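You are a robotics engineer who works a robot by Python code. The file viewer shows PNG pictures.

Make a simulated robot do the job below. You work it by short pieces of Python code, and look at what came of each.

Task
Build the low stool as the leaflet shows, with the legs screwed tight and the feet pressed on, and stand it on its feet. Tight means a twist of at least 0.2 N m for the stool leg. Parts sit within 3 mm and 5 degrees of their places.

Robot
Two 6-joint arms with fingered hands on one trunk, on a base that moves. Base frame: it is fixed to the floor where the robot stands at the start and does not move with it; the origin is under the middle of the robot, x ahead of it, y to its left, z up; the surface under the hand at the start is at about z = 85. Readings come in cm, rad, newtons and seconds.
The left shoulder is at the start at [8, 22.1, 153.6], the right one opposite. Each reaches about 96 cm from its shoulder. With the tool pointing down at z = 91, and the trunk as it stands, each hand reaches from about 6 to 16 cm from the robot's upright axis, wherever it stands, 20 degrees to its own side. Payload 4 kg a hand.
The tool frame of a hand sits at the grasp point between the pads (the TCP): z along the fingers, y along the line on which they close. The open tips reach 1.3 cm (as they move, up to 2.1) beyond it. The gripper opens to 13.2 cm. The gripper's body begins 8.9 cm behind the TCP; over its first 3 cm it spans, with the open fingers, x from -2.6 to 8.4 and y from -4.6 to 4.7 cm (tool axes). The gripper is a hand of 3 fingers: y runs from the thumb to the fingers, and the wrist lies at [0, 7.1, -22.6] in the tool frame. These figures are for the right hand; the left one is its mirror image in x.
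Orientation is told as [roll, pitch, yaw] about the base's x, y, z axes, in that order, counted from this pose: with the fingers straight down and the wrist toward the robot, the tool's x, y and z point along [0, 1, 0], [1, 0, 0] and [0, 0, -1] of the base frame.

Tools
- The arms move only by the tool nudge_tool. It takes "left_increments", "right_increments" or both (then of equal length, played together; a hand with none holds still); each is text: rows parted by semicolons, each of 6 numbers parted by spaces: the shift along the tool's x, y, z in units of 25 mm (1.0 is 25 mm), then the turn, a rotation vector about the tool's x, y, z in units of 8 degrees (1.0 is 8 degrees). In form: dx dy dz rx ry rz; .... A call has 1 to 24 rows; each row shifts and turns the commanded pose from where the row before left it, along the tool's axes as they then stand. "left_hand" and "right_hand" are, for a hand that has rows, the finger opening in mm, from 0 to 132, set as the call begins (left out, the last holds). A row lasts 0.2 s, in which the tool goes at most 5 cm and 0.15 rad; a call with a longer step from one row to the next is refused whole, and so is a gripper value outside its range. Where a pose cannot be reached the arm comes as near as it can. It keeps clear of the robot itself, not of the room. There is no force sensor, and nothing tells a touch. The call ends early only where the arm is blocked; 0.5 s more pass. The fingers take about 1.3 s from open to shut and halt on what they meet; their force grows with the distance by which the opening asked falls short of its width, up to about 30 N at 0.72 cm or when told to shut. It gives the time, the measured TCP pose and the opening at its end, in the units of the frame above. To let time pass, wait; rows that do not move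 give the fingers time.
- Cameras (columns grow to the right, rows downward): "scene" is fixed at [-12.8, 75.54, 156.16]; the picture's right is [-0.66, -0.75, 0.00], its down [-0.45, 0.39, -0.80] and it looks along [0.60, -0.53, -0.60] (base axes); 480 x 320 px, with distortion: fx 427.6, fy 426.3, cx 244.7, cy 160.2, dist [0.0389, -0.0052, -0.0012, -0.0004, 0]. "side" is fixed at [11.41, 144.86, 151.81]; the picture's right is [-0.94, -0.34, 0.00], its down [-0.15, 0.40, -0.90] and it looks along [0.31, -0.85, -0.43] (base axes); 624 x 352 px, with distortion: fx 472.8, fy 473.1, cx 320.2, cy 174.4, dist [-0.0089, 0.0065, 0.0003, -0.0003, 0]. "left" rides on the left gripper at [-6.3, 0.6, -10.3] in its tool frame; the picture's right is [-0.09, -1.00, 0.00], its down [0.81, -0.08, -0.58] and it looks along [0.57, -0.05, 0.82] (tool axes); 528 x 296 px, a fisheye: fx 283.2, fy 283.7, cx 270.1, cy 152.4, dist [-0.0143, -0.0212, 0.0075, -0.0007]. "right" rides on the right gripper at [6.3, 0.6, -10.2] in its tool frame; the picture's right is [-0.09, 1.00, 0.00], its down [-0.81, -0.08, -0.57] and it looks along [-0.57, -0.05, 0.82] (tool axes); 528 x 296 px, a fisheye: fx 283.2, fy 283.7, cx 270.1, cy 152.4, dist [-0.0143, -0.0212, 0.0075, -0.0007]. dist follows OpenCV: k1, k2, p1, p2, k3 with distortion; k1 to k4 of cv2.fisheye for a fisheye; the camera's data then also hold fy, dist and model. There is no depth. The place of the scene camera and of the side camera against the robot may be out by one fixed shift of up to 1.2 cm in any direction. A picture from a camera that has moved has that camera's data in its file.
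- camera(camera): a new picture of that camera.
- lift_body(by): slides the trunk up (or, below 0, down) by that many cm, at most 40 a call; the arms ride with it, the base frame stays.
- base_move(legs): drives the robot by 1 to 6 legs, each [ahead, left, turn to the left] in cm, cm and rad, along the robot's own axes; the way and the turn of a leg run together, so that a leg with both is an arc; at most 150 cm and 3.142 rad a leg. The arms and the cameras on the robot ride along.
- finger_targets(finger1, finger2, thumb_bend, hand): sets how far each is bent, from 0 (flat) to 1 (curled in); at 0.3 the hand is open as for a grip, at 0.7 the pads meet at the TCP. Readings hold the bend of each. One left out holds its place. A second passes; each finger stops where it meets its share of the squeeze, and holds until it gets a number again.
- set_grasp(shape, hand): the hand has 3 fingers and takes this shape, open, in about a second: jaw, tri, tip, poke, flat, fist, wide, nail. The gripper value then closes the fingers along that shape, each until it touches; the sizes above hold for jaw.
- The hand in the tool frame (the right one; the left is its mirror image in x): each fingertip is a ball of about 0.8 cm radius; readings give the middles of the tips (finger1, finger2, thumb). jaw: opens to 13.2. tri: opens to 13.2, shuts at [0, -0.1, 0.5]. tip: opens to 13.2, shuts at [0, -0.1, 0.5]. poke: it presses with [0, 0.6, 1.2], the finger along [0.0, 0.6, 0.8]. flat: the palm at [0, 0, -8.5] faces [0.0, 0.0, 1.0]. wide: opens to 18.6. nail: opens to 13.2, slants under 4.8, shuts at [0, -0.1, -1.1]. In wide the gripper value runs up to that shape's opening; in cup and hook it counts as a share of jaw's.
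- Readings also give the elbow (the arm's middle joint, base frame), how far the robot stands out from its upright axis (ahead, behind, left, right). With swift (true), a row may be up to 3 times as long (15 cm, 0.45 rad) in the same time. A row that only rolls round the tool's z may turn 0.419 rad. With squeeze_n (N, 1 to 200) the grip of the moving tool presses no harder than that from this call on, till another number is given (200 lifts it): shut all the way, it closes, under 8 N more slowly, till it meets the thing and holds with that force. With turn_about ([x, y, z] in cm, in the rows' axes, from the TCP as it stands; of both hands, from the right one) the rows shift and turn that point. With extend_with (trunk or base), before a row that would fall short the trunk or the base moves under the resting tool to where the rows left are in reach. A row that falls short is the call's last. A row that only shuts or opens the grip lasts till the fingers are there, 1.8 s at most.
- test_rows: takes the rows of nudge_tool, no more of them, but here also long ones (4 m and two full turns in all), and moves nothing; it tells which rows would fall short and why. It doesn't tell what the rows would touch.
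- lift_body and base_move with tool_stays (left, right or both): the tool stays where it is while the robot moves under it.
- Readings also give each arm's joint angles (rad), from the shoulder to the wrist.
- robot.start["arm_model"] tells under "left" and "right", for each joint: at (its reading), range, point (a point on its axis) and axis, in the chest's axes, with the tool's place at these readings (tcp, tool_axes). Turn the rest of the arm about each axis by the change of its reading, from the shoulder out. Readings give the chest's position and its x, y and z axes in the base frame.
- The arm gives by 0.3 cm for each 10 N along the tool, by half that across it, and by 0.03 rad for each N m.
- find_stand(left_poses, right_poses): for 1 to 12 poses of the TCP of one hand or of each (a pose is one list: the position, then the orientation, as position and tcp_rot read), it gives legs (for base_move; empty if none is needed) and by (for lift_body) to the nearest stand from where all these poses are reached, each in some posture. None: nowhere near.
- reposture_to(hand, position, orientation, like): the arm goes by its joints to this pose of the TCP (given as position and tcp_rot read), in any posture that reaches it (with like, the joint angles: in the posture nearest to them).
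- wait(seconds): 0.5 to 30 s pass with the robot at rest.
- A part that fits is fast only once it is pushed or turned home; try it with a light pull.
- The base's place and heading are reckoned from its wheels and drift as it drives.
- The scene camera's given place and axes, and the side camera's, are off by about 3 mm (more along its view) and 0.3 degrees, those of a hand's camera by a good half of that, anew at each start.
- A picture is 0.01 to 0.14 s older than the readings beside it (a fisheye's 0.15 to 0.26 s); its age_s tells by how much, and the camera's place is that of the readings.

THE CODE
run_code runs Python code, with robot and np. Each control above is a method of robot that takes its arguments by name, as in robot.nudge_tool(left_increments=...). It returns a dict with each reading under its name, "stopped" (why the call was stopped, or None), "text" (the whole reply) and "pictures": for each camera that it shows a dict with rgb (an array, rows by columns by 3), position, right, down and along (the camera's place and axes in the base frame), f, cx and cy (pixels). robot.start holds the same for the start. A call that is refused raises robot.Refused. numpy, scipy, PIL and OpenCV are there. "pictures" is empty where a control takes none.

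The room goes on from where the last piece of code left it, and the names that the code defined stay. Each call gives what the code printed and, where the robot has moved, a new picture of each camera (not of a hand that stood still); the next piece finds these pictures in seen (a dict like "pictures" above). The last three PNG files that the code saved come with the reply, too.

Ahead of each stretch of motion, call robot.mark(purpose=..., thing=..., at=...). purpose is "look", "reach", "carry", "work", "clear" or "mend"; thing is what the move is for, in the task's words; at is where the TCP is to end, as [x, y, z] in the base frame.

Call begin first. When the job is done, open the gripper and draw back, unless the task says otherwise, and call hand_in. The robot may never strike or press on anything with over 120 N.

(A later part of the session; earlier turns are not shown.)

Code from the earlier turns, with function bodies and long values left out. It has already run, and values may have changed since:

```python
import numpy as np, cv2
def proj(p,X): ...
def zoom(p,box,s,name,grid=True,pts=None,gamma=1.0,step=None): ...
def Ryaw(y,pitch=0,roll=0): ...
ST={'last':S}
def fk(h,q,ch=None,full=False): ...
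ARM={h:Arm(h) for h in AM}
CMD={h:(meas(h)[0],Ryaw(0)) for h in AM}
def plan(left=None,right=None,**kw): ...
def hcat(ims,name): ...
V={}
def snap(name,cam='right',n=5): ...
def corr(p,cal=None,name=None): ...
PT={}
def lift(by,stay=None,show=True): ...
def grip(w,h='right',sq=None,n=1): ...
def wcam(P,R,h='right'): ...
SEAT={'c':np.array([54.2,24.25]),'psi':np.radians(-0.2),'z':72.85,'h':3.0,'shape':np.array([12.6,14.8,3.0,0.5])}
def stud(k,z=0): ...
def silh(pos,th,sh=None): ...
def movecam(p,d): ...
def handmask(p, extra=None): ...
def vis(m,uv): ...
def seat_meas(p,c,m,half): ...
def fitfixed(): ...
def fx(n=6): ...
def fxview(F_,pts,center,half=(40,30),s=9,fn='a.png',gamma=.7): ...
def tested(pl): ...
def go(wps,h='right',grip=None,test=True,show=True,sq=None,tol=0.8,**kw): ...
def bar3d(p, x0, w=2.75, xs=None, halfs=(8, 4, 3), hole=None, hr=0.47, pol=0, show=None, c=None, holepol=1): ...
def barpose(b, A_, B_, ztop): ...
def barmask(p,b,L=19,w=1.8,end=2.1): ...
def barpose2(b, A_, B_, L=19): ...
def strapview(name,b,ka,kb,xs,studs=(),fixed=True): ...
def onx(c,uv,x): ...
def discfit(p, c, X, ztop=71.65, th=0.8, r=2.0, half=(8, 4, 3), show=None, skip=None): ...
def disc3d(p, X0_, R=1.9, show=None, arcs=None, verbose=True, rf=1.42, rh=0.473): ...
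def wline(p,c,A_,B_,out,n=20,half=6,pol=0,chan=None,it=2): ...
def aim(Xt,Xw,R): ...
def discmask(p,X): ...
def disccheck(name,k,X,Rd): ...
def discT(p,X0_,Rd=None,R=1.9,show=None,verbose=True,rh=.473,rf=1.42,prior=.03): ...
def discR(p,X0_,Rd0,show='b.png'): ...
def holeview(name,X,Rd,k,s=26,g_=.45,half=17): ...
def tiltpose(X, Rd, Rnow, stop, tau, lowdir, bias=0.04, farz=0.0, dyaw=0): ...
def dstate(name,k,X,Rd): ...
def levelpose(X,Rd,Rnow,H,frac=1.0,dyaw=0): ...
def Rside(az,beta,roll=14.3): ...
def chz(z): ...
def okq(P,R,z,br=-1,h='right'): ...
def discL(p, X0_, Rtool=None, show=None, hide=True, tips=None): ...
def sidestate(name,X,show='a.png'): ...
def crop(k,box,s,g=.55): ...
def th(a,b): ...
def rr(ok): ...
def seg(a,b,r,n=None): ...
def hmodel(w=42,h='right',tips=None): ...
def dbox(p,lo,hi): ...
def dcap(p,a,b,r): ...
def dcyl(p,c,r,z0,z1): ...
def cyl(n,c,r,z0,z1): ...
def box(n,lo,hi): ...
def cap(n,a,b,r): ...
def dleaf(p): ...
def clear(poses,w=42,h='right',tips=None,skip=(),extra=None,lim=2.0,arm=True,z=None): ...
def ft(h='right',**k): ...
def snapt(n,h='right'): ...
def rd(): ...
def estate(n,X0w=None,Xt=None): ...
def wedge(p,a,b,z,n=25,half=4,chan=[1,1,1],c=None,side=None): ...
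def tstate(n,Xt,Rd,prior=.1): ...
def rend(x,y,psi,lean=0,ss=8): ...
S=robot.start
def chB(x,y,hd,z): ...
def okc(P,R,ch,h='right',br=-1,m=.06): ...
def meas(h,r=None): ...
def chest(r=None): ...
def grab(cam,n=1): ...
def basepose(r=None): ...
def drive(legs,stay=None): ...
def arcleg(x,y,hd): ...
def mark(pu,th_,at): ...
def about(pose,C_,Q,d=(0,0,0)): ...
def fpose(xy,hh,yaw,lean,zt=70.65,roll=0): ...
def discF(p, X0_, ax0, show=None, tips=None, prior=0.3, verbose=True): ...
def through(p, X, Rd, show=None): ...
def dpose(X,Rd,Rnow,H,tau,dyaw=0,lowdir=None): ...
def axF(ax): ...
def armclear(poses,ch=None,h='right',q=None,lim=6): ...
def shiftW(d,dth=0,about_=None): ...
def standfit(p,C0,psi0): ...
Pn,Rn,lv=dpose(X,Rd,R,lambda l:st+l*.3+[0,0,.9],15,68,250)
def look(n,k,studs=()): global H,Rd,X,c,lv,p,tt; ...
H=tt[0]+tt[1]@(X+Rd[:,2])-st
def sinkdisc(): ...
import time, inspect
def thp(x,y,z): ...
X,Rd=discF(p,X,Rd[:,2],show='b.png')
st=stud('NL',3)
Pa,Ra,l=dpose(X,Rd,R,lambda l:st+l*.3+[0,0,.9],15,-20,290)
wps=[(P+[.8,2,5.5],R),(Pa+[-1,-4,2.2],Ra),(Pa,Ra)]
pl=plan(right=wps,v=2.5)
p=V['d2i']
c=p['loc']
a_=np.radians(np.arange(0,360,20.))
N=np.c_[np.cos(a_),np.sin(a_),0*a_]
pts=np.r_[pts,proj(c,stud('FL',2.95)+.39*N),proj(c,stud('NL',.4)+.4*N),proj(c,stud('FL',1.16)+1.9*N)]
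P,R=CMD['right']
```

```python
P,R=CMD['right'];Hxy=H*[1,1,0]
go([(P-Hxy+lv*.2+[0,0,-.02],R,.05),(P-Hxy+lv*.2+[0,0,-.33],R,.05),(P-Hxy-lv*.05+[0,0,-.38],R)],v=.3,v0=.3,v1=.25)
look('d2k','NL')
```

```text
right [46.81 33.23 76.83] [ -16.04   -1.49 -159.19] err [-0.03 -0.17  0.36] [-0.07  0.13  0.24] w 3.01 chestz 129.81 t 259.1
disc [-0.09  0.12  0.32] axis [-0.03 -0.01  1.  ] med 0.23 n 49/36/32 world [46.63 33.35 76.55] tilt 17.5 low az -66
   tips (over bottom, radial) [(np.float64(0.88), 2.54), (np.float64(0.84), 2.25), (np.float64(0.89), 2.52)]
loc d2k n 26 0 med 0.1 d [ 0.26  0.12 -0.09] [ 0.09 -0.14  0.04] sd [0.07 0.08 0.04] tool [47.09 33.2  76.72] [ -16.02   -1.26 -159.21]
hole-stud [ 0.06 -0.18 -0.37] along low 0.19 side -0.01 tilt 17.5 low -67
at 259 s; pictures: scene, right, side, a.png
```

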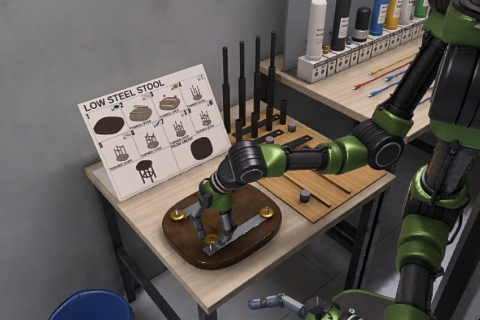

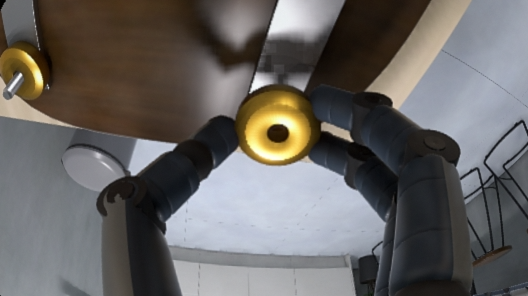

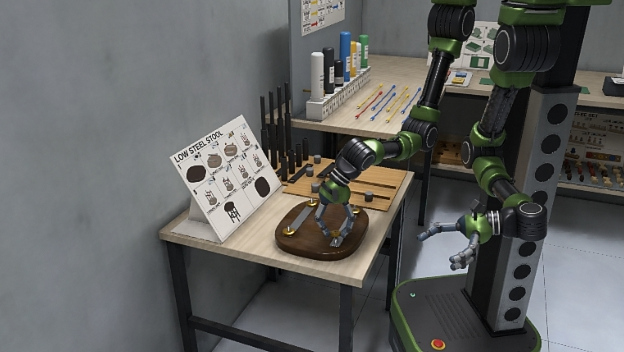

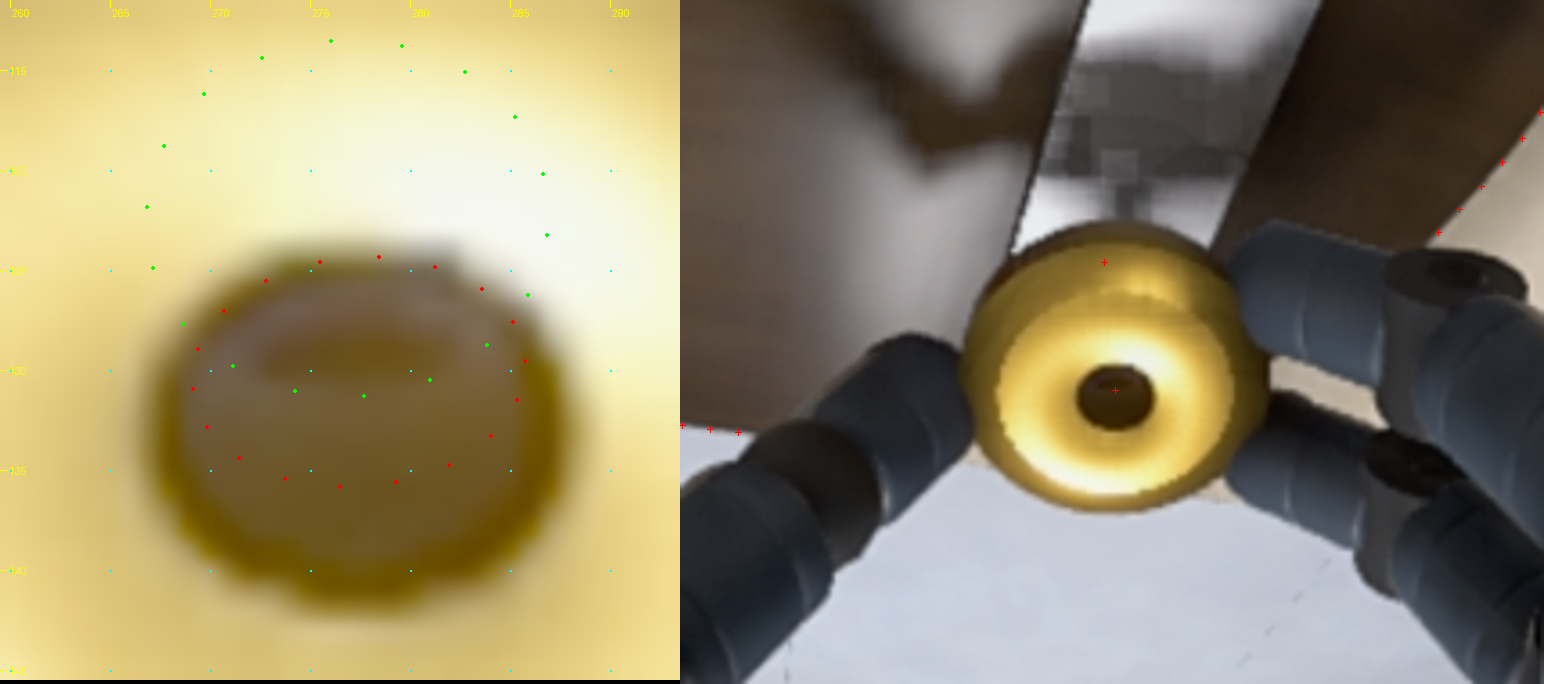

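```python
P,R=CMD['right'];Hc=P+R@(X+Rd[:,2])
a1=dpose(X,Rd,R,Hc-lv*.25+[0,0,0],16,0);a2=dpose(X,Rd,R,Hc-lv*.27+[0,0,-.1],10,0)
go([(*a1[:2],.05),a2[:2]],v=.3,w=.06,v0=.3,v1=.25)
look('d2l','NL')
```

```text
right [46.5  33.72 76.62] [  -8.59   -0.92 -159.48] err [-0.17 -0.08  0.2 ] [ 0.08 -0.07  0.11] w 3.0 chestz 129.8 t 260.1
disc [-0.08  0.12  0.34] axis [-0.04 -0.02  1.  ] med 0.28 n 49/36/32 world [46.34 33.79 76.3 ] tilt 10.7 low az -72
   tips (over bottom, radial) [(np.float64(0.95), 2.53), (np.float64(0.88), 2.25), (np.float64(0.88), 2.52)]
loc d2l n 24 0 med 0.13 d [ 0.2   0.17 -0.19] [ 0.1  -0.04  0.05] sd [0.07 0.08 0.05] tool [46.77 33.86 76.45] [  -8.47   -0.85 -159.34]
hole-stud [-0.19  0.34 -0.7 ] along low -0.38 side -0.08 tilt 10.6 low -72
at 260 s; pictures: scene, right, side, a.png
```

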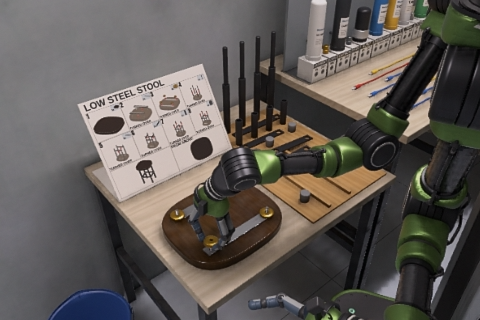

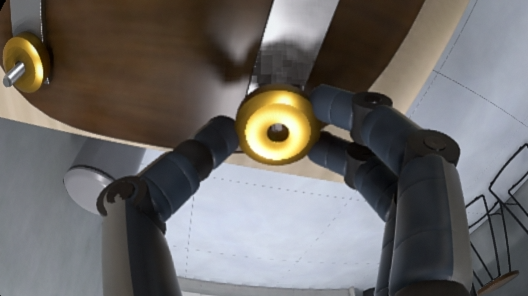

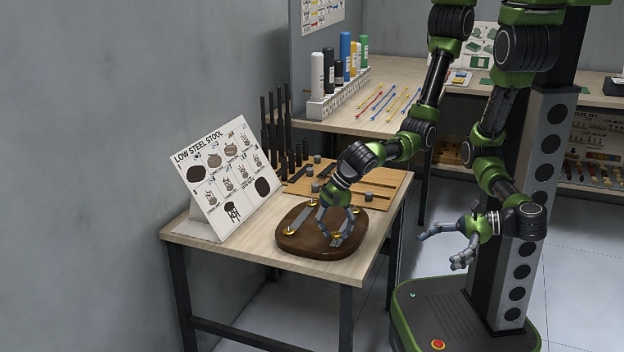

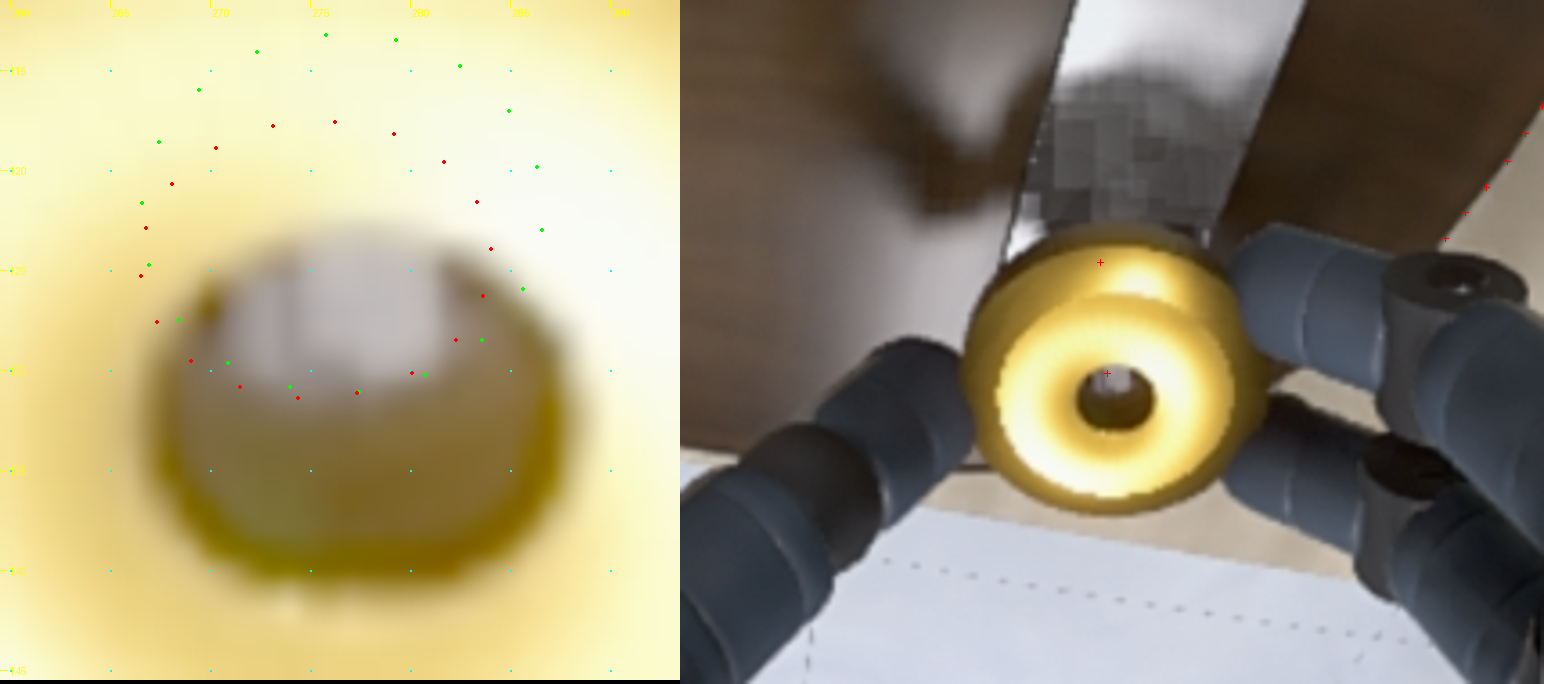

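```python
P,R=CMD['right'];Hc=P+R@(X+Rd[:,2]);sh=-H*[1,1,0]*.35
a2=dpose(X,Rd,R,Hc+sh+[0,0,-.2],4,0);a3=dpose(X,Rd,R,Hc+sh+[0,0,-.9],1.5,0)
go([(*a2[:2],.05),a3[:2]],v=.35,w=.07,v0=.3,v1=.3)
look('d2m','NL')
```

```text
right [46.67 33.92 75.83] [   0.92   -1.2  -159.76] err [0.   0.03 0.27] [-0.23 -0.13  0.01] w 3.0 chestz 129.81 t 261.3
disc [-0.    0.14  0.18] axis [-0.03  0.    1.  ] med 0.32 n 48/36/30 world [46.54 33.87 75.65] tilt 1.5 low az -0
   tips (over bottom, radial) [(np.float64(0.71), 2.48), (np.float64(0.67), 2.28), (np.float64(0.78), 2.54)]
loc d2m n 43 0 med 0.11 d [ 0.32  0.05 -0.13] [ 0.06 -0.1  -0.03] sd [0.06 0.06 0.04] tool [46.85 33.96 75.74] [   0.98   -1.05 -159.69]
hole-stud [-0.03  0.14 -1.29] along low -0.03 side 0.14 tilt 1.4 low 0
at 261 s; pictures: scene, right, side, a.png
```

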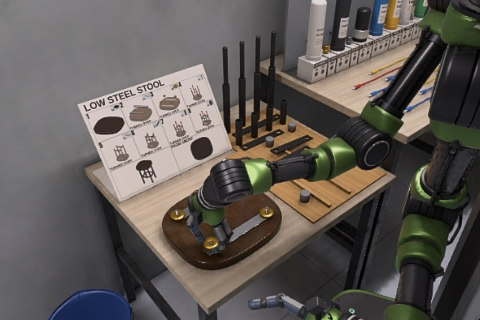

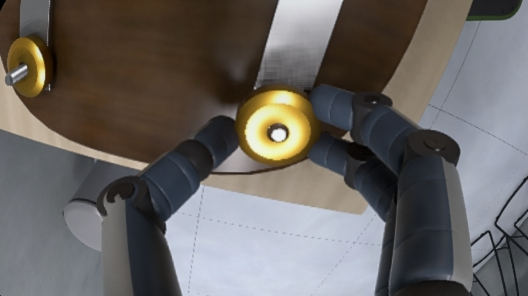

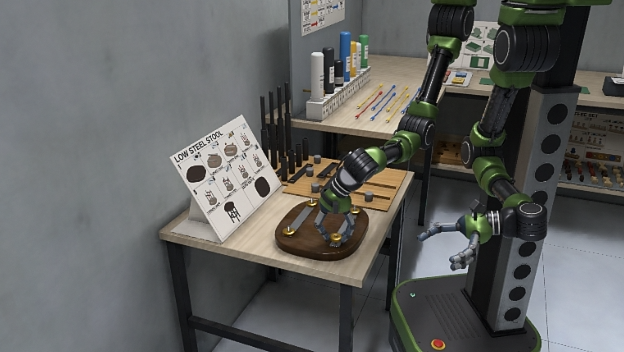

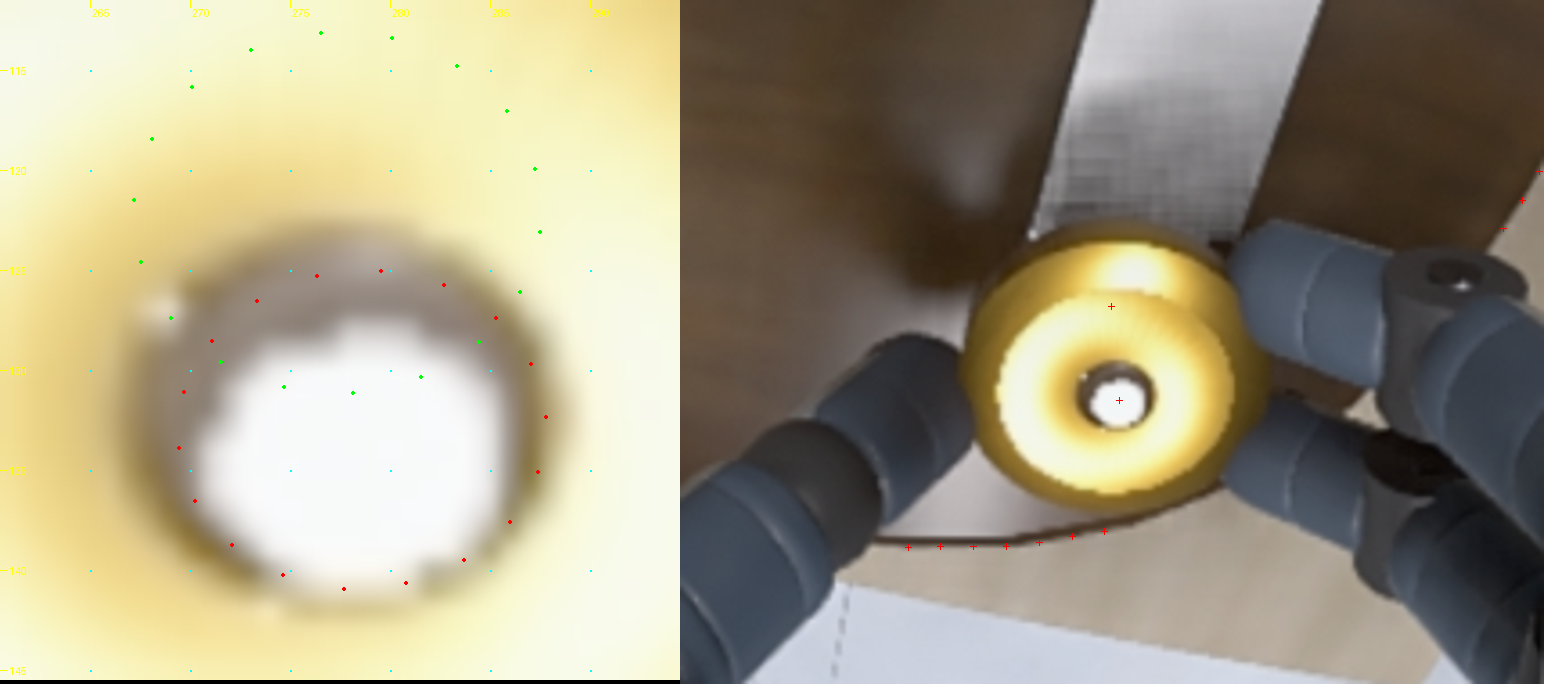

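```python
am=S['arm_model']['right'];print(am)
q=np.array(ST['last']['right_joint angles']);out=fk('right',q,chest(),True);print([type(o) for o in out],len(out));
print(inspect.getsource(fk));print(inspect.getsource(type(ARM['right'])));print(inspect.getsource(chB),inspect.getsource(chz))
print(ST['last']['text'])
```

```text
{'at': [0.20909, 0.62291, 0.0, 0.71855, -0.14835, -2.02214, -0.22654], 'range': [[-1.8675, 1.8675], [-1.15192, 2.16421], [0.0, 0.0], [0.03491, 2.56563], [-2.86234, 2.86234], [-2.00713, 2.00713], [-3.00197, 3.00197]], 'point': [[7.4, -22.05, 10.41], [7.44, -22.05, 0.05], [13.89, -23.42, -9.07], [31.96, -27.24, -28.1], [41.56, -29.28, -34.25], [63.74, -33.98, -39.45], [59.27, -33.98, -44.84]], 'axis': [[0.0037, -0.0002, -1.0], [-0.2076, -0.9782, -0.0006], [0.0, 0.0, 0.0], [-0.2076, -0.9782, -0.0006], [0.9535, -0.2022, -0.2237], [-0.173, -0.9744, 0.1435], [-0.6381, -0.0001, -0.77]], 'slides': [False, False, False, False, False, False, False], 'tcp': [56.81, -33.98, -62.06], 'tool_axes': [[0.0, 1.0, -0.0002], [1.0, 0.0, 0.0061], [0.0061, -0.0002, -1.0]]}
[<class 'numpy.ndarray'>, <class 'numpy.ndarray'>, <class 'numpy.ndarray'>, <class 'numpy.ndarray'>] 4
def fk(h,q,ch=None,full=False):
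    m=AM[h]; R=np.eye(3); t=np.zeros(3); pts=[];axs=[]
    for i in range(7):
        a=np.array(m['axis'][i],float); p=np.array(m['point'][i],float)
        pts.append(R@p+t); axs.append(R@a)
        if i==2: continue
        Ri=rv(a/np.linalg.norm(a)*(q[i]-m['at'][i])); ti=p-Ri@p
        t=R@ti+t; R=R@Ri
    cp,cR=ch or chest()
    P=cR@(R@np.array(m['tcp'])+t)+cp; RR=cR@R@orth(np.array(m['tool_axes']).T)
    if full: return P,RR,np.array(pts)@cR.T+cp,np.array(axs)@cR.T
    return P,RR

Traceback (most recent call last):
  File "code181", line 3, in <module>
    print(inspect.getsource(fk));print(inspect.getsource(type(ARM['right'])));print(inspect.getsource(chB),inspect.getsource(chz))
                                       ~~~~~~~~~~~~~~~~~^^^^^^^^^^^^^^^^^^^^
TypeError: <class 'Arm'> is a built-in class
at 261 s; pictures: none, as the robot has not moved
```

```python
print(ST['last']['text'][:1500])
cp,cR=chest();print(cp,cR)
def chat(z): cp,cR=chest();return cp*[1,1,0]+[0,0,z],cR
def stroke(xy,z,lean,ch,h='right',y0=None,br=-1,m=.05,step=6):
    sh=fk(h,np.zeros(7),ch,True)[2][1];az=np.degrees(np.arctan2(xy[1]-sh[1],xy[0]-sh[0]))
    ys=np.arange(az+200,az-200,-step);Q=[]
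    for y in ys:
        so=[q for q in ARM[h].sols(np.array([xy[0],xy[1],z]),Ryaw(y,lean),ch) if q[5]*br>0 and ARM[h].margin(q)>m and q[3]>.3]
        Q.append(so[0] if so else None)
    runs=[];s=None
    for i,q in enumerate(Q+[None]):
        if s is not None and (q is None or np.abs(q-Q[i-1]).max()>.8): runs.append((round(ys[s]),round(ys[i-1])));s=None
        if q is not None and s is None:s=i
    return max(runs,key=lambda r:r[0]-r[1]) if runs else None
for k in ['FR','NR','FL','NL']:
    for cz in (140,150,158):
        print(k,cz,[(ln,stroke(stud(k),100,ln,chat(cz))) for ln in (0,-6,-12,-18)])
```

```text
clock: 261.3
left_position: [17.02, 45.85, 86.29]
left_tcp_rot: [-1.327, -0.002, 2.399]
left_width: 9.94
left_shape: jaw
left_bend: [0.4, 0.39, 0.4]
left_fingertips: [[-1.19, 5.82, 0.46], [1.18, 5.82, 0.56], [-0.05, -5.88, 0.44]]
left_joint angles: [1.471, -0.531, 0.0, 2.105, 1.377, -1.864, 0.101]
left_elbow: [10.67, 2.89, 95.53]
right_position: [46.98, 33.64, 75.83]
right_tcp_rot: [0.016, -0.021, -2.791]
right_width: 3.0
right_shape: jaw
right_bend: [0.61, 0.62, 0.6]
right_fingertips: [[1.15, 2.33, 0.49], [-1.16, 2.1, 0.47], [-0.07, -2.4, 0.41]]
right_joint angles: [-0.789, 0.459, 0.0, 1.243, -0.564, -1.316, -2.162]
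right_elbow: [31.41, -1.66, 97.9]
right joints allow a turn about the tool's z of: [1.571, -0.698]
trunk travel left (down, up): [-55.1, 28.9]
robot x, y, heading: [8.16, -5.39, 0.508]
stands out: [59.7, 29.0, 47.6, 32.1]
chest position: [8.48, -5.42, 129.81]
chest axes: [[0.8718, 0.4899, -0.0016], [-0.4899, 0.8718, -0.0009], [0.0009, 0.0016, 1.0]]
[  8.27  -5.24 129.81] [[ 0.87 -0.49  0.  ]
 [ 0.49  0.87  0.  ]
 [-0.   -0.    1.  ]]
FR 140 [(0, (209, 149)), (-6, (-61, -121)), (-12, (209, 155)), (-18, (209, 161))]
FR 150 [(0, (215, 131)), (-6, (-37, -121)), (-12, (209, 125)), (-18, (209, 125))]
FR 158 [(0, (215, 107)), (-6, (215, 107)), (-12, (215, 101)), (-18, (209, 89))]
NR 140 [(0, (223, 175)), (-6, (-59, -107)), (-12, (223, 187)), (-18, (223, 199))]
NR 150 [(0, (229, 151)), (-6, (223, 151)), (-12, (223, 151)), (-18, (223, 151))]
NR 158 [(0, (229, 133)), (-6, (229, 133)), (-12, (229, 127)), (-18, (1, -107))]
FL 140 [(0, (220, 118)), (-6, (220, 124)), (-12, (220, 124)), (-18, (220, 124))]
FL 150 [(0, (226, 142)), (-6, (226, 130)), (-12, (226, 106)), (-18, (226, -110))]
FL 158 [(0, (226, 172)), (-6, (-68, -116)), (-12, (244, 244)), (-18, None)]
NL 140 [(0, (233, 161)), (-6, (233, 161)), (-12, (233, 161)), (-18, (-25, -97))]
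NL 150 [(0, (239, 137)), (-6, (239, 137)), (-12, (233, 131)), (-18, (11, -97))]
NL 158 [(0, (11, -103)), (-6, (239, 89)), (-12, (239, -97)), (-18, (239, -97))]
at 261 s; pictures: none, as the robot has not moved
```

```python
def sl(r): return 0 if r is None else r[0]-r[1]
for k in ['FR','NR','FL','NL']:
    for cz in (140,150,158):
        print(k,cz,[(ln,sl(stroke(stud(k),101,ln,chat(cz),step=8))) for ln in (-20,-24,-28,-32,-36,-40)])
ch=chat(158.4);sh=fk('right',np.zeros(7),ch,True)[2][1];print('shoulder',sh)
for z in (98.5,101):
  print('z',z)
  for d in range(46,68,2):
    xy=sh[:2]+d*np.array([np.cos(.7),np.sin(.7)])
    print(d,[(ln,sl(stroke(xy,z,ln,ch,step=8,m=.03))) for ln in (0,-5,-10,-15,-20)])
```

```text
FR 140 [(-20, 32), (-24, 32), (-28, 24), (-32, 16), (-36, 0), (-40, 0)]
FR 150 [(-20, 88), (-24, 88), (-28, 80), (-32, 88), (-36, 96), (-40, 136)]
FR 158 [(-20, 120), (-24, 136), (-28, 336), (-32, 328), (-36, 320), (-40, 320)]
NR 140 [(-20, 0), (-24, 0), (-28, 0), (-32, 0), (-36, 0), (-40, 0)]
NR 150 [(-20, 64), (-24, 64), (-28, 64), (-32, 64), (-36, 64), (-40, 64)]
NR 158 [(-20, 104), (-24, 112), (-28, 120), (-32, 320), (-36, 320), (-40, 320)]
FL 140 [(-20, 96), (-24, 96), (-28, 96), (-32, 72), (-36, 56), (-40, 56)]
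FL 150 [(-20, 336), (-24, 256), (-28, 224), (-32, 208), (-36, 192), (-40, 176)]
FL 158 [(-20, 0), (-24, 96), (-28, 120), (-32, 128), (-36, 128), (-40, 128)]
NL 140 [(-20, 64), (-24, 56), (-28, 56), (-32, 56), (-36, 64), (-40, 64)]
NL 150 [(-20, 104), (-24, 112), (-28, 120), (-32, 128), (-36, 320), (-40, 304)]
NL 158 [(-20, 336), (-24, 336), (-28, 336), (-32, 272), (-36, 240), (-40, 224)]
shoulder [ 25.6  -20.77 158.46]
z 98.5
46 [(0, 104), (-5, 104), (-10, 112), (-15, 120), (-20, 136)]
48 [(0, 104), (-5, 112), (-10, 120), (-15, 128), (-20, 144)]
50 [(0, 112), (-5, 120), (-10, 120), (-15, 128), (-20, 152)]
52 [(0, 120), (-5, 120), (-10, 128), (-15, 144), (-20, 336)]
54 [(0, 336), (-5, 136), (-10, 144), (-15, 336), (-20, 336)]
56 [(0, 120), (-5, 336), (-10, 336), (-15, 336), (-20, 336)]
58 [(0, 104), (-5, 120), (-10, 336), (-15, 336), (-20, 336)]
60 [(0, 80), (-5, 96), (-10, 120), (-15, 336), (-20, 336)]
62 [(0, 64), (-5, 72), (-10, 72), (-15, 88), (-20, 192)]
64 [(0, 48), (-5, 48), (-10, 32), (-15, 0), (-20, 0)]
66 [(0, 32), (-5, 16), (-10, 0), (-15, 0), (-20, 0)]
z 101
46 [(0, 96), (-5, 96), (-10, 104), (-15, 112), (-20, 120)]
48 [(0, 96), (-5, 104), (-10, 104), (-15, 112), (-20, 120)]
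50 [(0, 104), (-5, 104), (-10, 112), (-15, 120), (-20, 128)]
52 [(0, 104), (-5, 112), (-10, 112), (-15, 120), (-20, 136)]
54 [(0, 112), (-5, 120), (-10, 120), (-15, 128), (-20, 144)]
56 [(0, 160), (-5, 128), (-10, 136), (-15, 144), (-20, 336)]
58 [(0, 120), (-5, 336), (-10, 336), (-15, 336), (-20, 336)]
60 [(0, 96), (-5, 112), (-10, 336), (-15, 336), (-20, 336)]
62 [(0, 80), (-5, 88), (-10, 104), (-15, 336), (-20, 336)]
64 [(0, 64), (-5, 64), (-10, 64), (-15, 48), (-20, 128)]
66 [(0, 48), (-5, 40), (-10, 16), (-15, 0), (-20, 0)]
at 261 s; pictures: none, as the robot has not moved
```

```python
P,R=CMD['right']
for k in ('leg1','leg2','leg3','leg4'):
    print(k,[y for y in range(120,200,5) if okc(np.r_[PT[k][:2],98.5],Ryaw(y),chat(158.2)) is not None],[y for y in range(120,200,5) if okc(np.r_[PT[k][:2],112],Ryaw(y),chat(158.2)) is not None])
mark('clear','brass disc on the near left stud',P+[0,0,28.5])
grip(44,sq=20)
lift(28.5)
cyl('discNL',stud('NL')[:2],1.9,73.2,74.3)
F_=fx(6);fxview(F_,None,(54,24,74),half=(70,50),s=5,fn='a.png')
```

```text
leg1 [135, 140, 145, 150, 155, 160, 165, 170, 175, 180, 185] [120, 125, 130, 135, 140, 145, 150, 155, 160, 165, 170, 175, 180]
leg2 [120, 125, 130, 135, 140, 145, 150, 155, 160, 165, 170, 175, 180, 195] [120, 125, 130, 135, 140, 145, 150, 155, 160, 165, 170, 175]
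leg3 [120, 125, 130, 135, 140, 145, 150, 155, 160, 165, 170, 190, 195] [120, 125, 130, 135, 140, 145, 150, 155, 160, 165, 170, 195]
leg4 [120, 125, 130, 135, 140, 145, 150, 155, 160, 165, 185, 190, 195] [120, 125, 130, 135, 140, 145, 150, 155, 160, 185, 190, 195]
right [46.68 33.92 75.85] [   0.92   -1.2  -159.76] err [0.01 0.03 0.29] [-0.23 -0.13  0.01] w 4.25 chestz 129.81 t 262.4
tips [[1.29, 3.03, 0.62], [-1.19, 2.92, 0.53], [-0.02, -3.03, 0.39]] bend [0.57, 0.57, 0.57]
left [ 16.7   46.37 114.66] [-76.03  -0.11 137.6 ] err [-0.33  0.3   0.44] [-0.08 -0.08  0.11] w 9.94 chestz 158.11 t 266.6
right [ 46.65  33.95 104.33] [   0.92   -1.2  -159.76] err [-0.02  0.06  0.47] [-0.23 -0.13  0.01] w 4.27 chestz 158.11 t 266.6
at 267 s; pictures: scene, right, left, side, a.png
```

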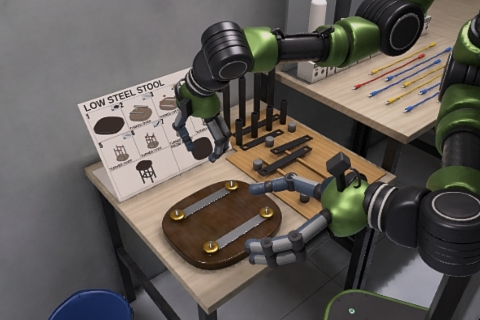

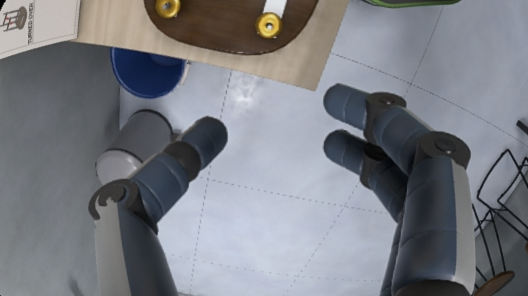

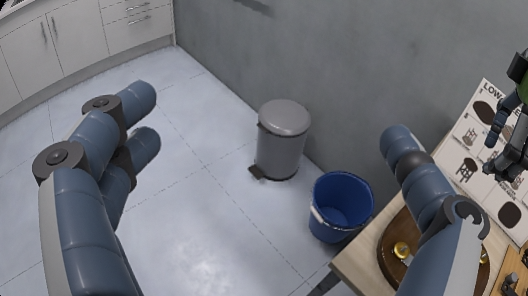

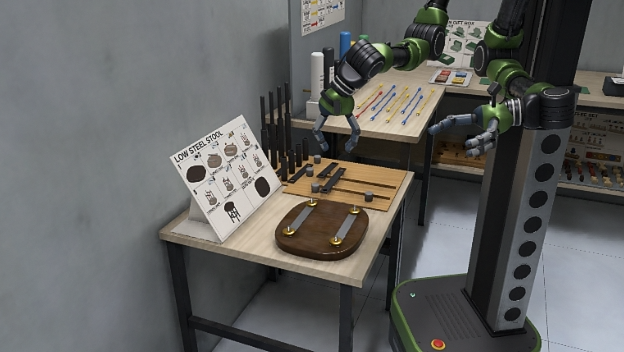

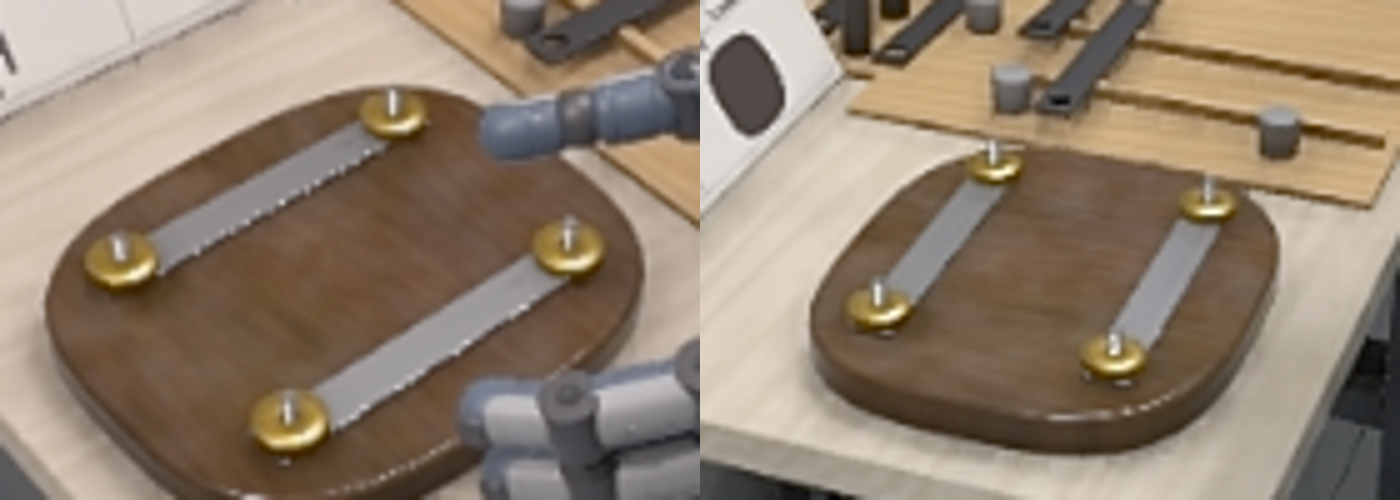

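```python
a_=np.radians(np.arange(0,360,30.));N=np.c_[np.cos(a_),np.sin(a_),0*a_]
pts=np.vstack([np.r_[stud(k,1.16)+1.9*N,[stud(k,3)]] for k in ('FR','NR','FL','NL')])
fxview(F_,pts,(54,24,74),half=(56,44),s=7,fn='a.png')
pts=np.array([PT[k] for k in ('leg1','leg2','leg3','leg4','sh1','sh2','sh3','sh4')]+[np.r_[PT[k][:2],70.63] for k in ('leg1','leg2','leg3','leg4')])
fxview(F_,pts,(88.5,-16,86),half=(45,62),s=8,fn='b.png',gamma=.55)
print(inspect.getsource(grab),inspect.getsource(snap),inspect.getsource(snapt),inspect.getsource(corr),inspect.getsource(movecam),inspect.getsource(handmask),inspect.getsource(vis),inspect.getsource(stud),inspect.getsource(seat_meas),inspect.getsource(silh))
print(SEAT)
```

```text
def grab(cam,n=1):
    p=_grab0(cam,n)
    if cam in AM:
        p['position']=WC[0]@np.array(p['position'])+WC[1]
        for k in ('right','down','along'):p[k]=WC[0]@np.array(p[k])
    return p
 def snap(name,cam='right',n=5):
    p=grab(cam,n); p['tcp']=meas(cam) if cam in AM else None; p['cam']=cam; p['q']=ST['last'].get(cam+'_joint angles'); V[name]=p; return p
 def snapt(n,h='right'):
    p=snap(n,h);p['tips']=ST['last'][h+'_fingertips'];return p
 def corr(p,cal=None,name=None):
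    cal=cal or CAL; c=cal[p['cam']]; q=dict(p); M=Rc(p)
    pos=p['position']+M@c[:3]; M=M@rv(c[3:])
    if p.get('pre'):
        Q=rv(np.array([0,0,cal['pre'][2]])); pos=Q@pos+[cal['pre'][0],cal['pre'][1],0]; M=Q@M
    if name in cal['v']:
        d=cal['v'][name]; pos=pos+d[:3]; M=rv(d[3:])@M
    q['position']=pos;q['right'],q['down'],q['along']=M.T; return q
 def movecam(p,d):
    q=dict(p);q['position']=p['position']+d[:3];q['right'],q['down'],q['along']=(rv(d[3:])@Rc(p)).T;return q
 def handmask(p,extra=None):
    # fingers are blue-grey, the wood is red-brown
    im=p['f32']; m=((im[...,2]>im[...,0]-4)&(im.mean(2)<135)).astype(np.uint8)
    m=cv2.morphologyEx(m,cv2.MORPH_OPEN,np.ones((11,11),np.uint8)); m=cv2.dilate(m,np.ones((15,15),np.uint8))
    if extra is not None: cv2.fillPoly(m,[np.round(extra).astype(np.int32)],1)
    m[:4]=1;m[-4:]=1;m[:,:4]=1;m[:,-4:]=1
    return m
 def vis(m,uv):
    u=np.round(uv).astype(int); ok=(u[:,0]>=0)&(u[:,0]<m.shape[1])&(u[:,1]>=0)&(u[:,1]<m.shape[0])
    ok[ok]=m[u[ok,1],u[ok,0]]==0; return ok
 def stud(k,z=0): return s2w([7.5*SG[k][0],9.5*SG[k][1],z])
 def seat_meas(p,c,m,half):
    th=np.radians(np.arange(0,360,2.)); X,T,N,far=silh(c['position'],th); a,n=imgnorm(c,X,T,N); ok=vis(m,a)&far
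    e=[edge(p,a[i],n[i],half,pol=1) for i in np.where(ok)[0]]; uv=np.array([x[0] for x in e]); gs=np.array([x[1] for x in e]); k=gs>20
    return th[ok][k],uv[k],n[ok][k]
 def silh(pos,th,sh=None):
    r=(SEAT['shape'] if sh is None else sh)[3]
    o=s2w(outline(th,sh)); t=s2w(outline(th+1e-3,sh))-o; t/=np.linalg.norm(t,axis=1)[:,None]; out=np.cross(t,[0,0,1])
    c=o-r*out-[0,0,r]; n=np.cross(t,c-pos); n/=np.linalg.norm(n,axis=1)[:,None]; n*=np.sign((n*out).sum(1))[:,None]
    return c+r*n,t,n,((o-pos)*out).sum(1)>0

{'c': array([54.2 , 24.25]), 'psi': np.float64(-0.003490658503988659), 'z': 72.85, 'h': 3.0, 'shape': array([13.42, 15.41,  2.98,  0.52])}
at 267 s; pictures: a.png, b.png
```

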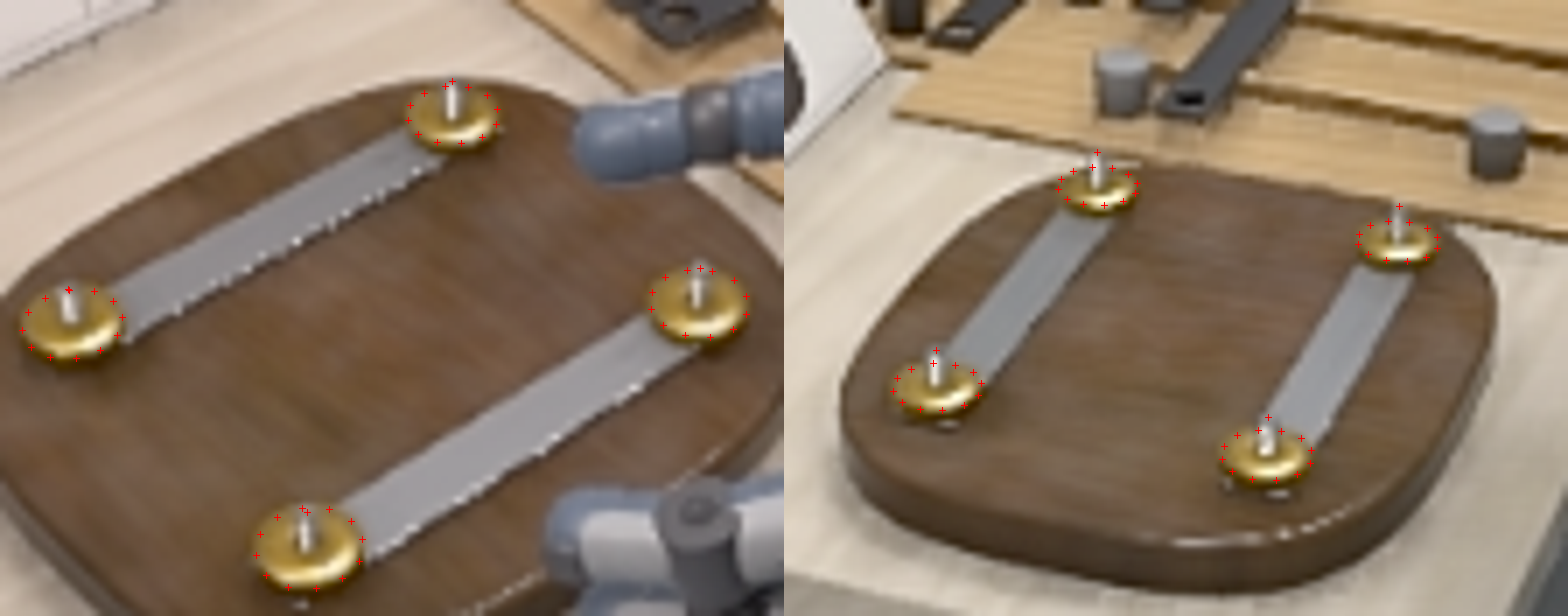

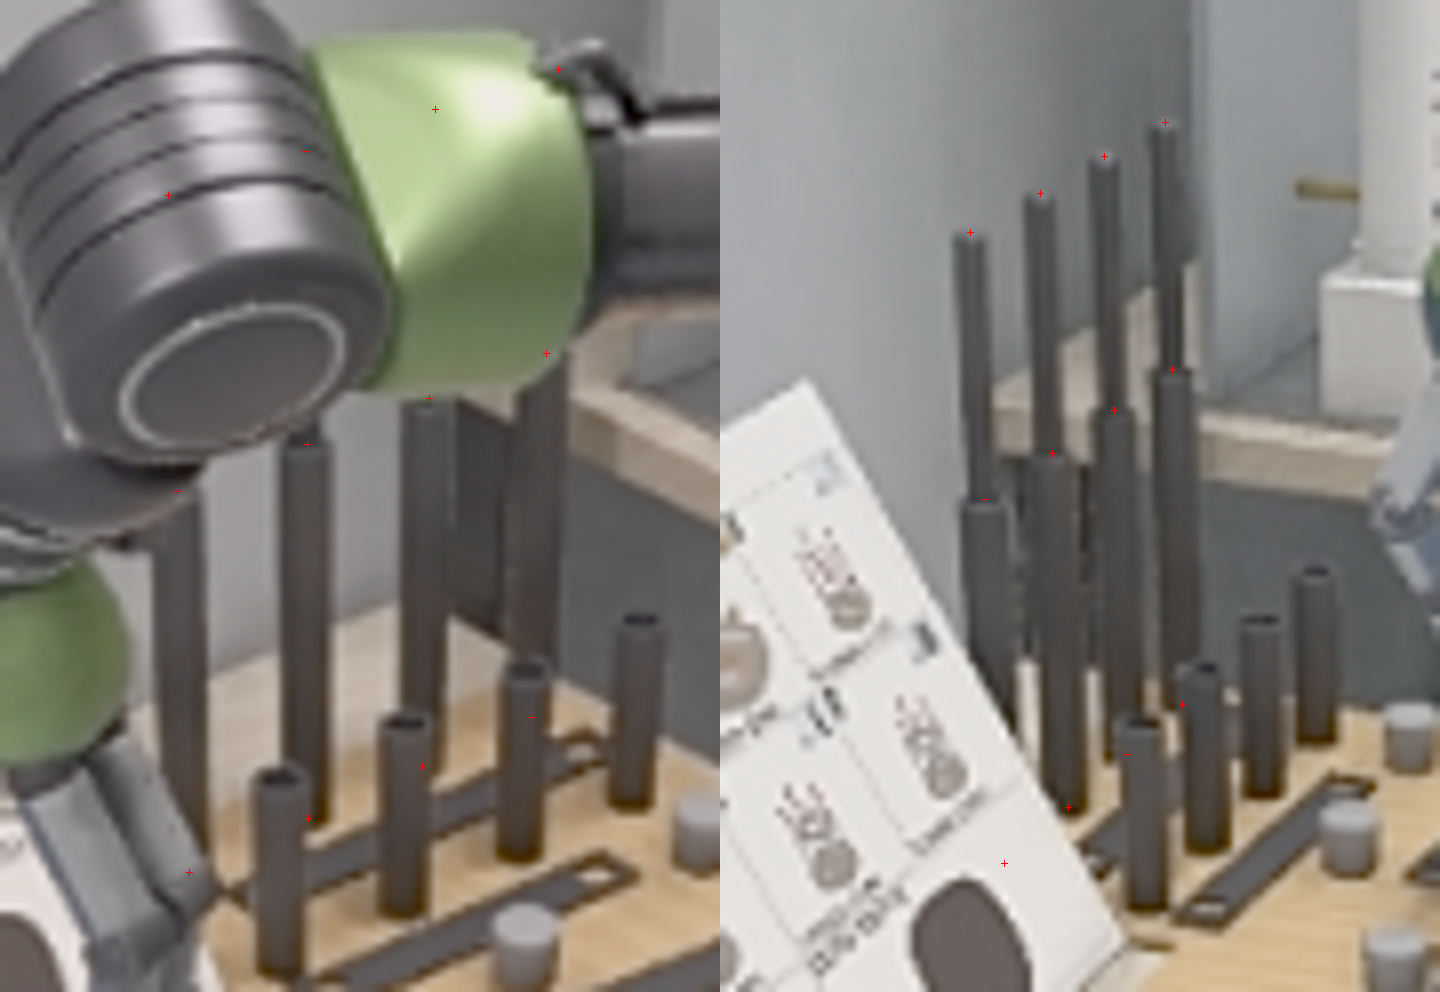

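```python
Rl=Ryaw(165)
Pl=np.r_[PT['leg1'][:2],105.5]
P,R=CMD['right']
wps=[(Pl+[-9,4,3.5],Rl),(Pl,Rl)]
pl=plan(right=wps,v=4.5);print(len(pl['right']));clear(pl['right'],w=44,lim=4);armclear(pl['right'],lim=10)
clear([(Pl+[0,0,-7],Rl)],w=44,lim=4,skip=('leg1',))
mark('reach','first leg',Pl+[0,0,-7])
go(wps,v=4.5)
p=snapt('l1a');c=wcam(*meas('right'))
zoom(p,(0,0,528,296),3,'a.png',gamma=.6,pts=proj(c,pts),grid=False)
```

```text
16
clear: [('leg1', (2.25, 14, (0.0, -3.1, 0.4)))]
 arm: []
clear: []
right [ 88.63  -5.66 105.92] [ -0.06  -0.06 164.7 ] err [-0.08  0.09  0.42] [ 0.07  0.04 -0.3 ] w 4.31 chestz 158.09 t 270.9
at 271 s; pictures: scene, right, side, a.png
```

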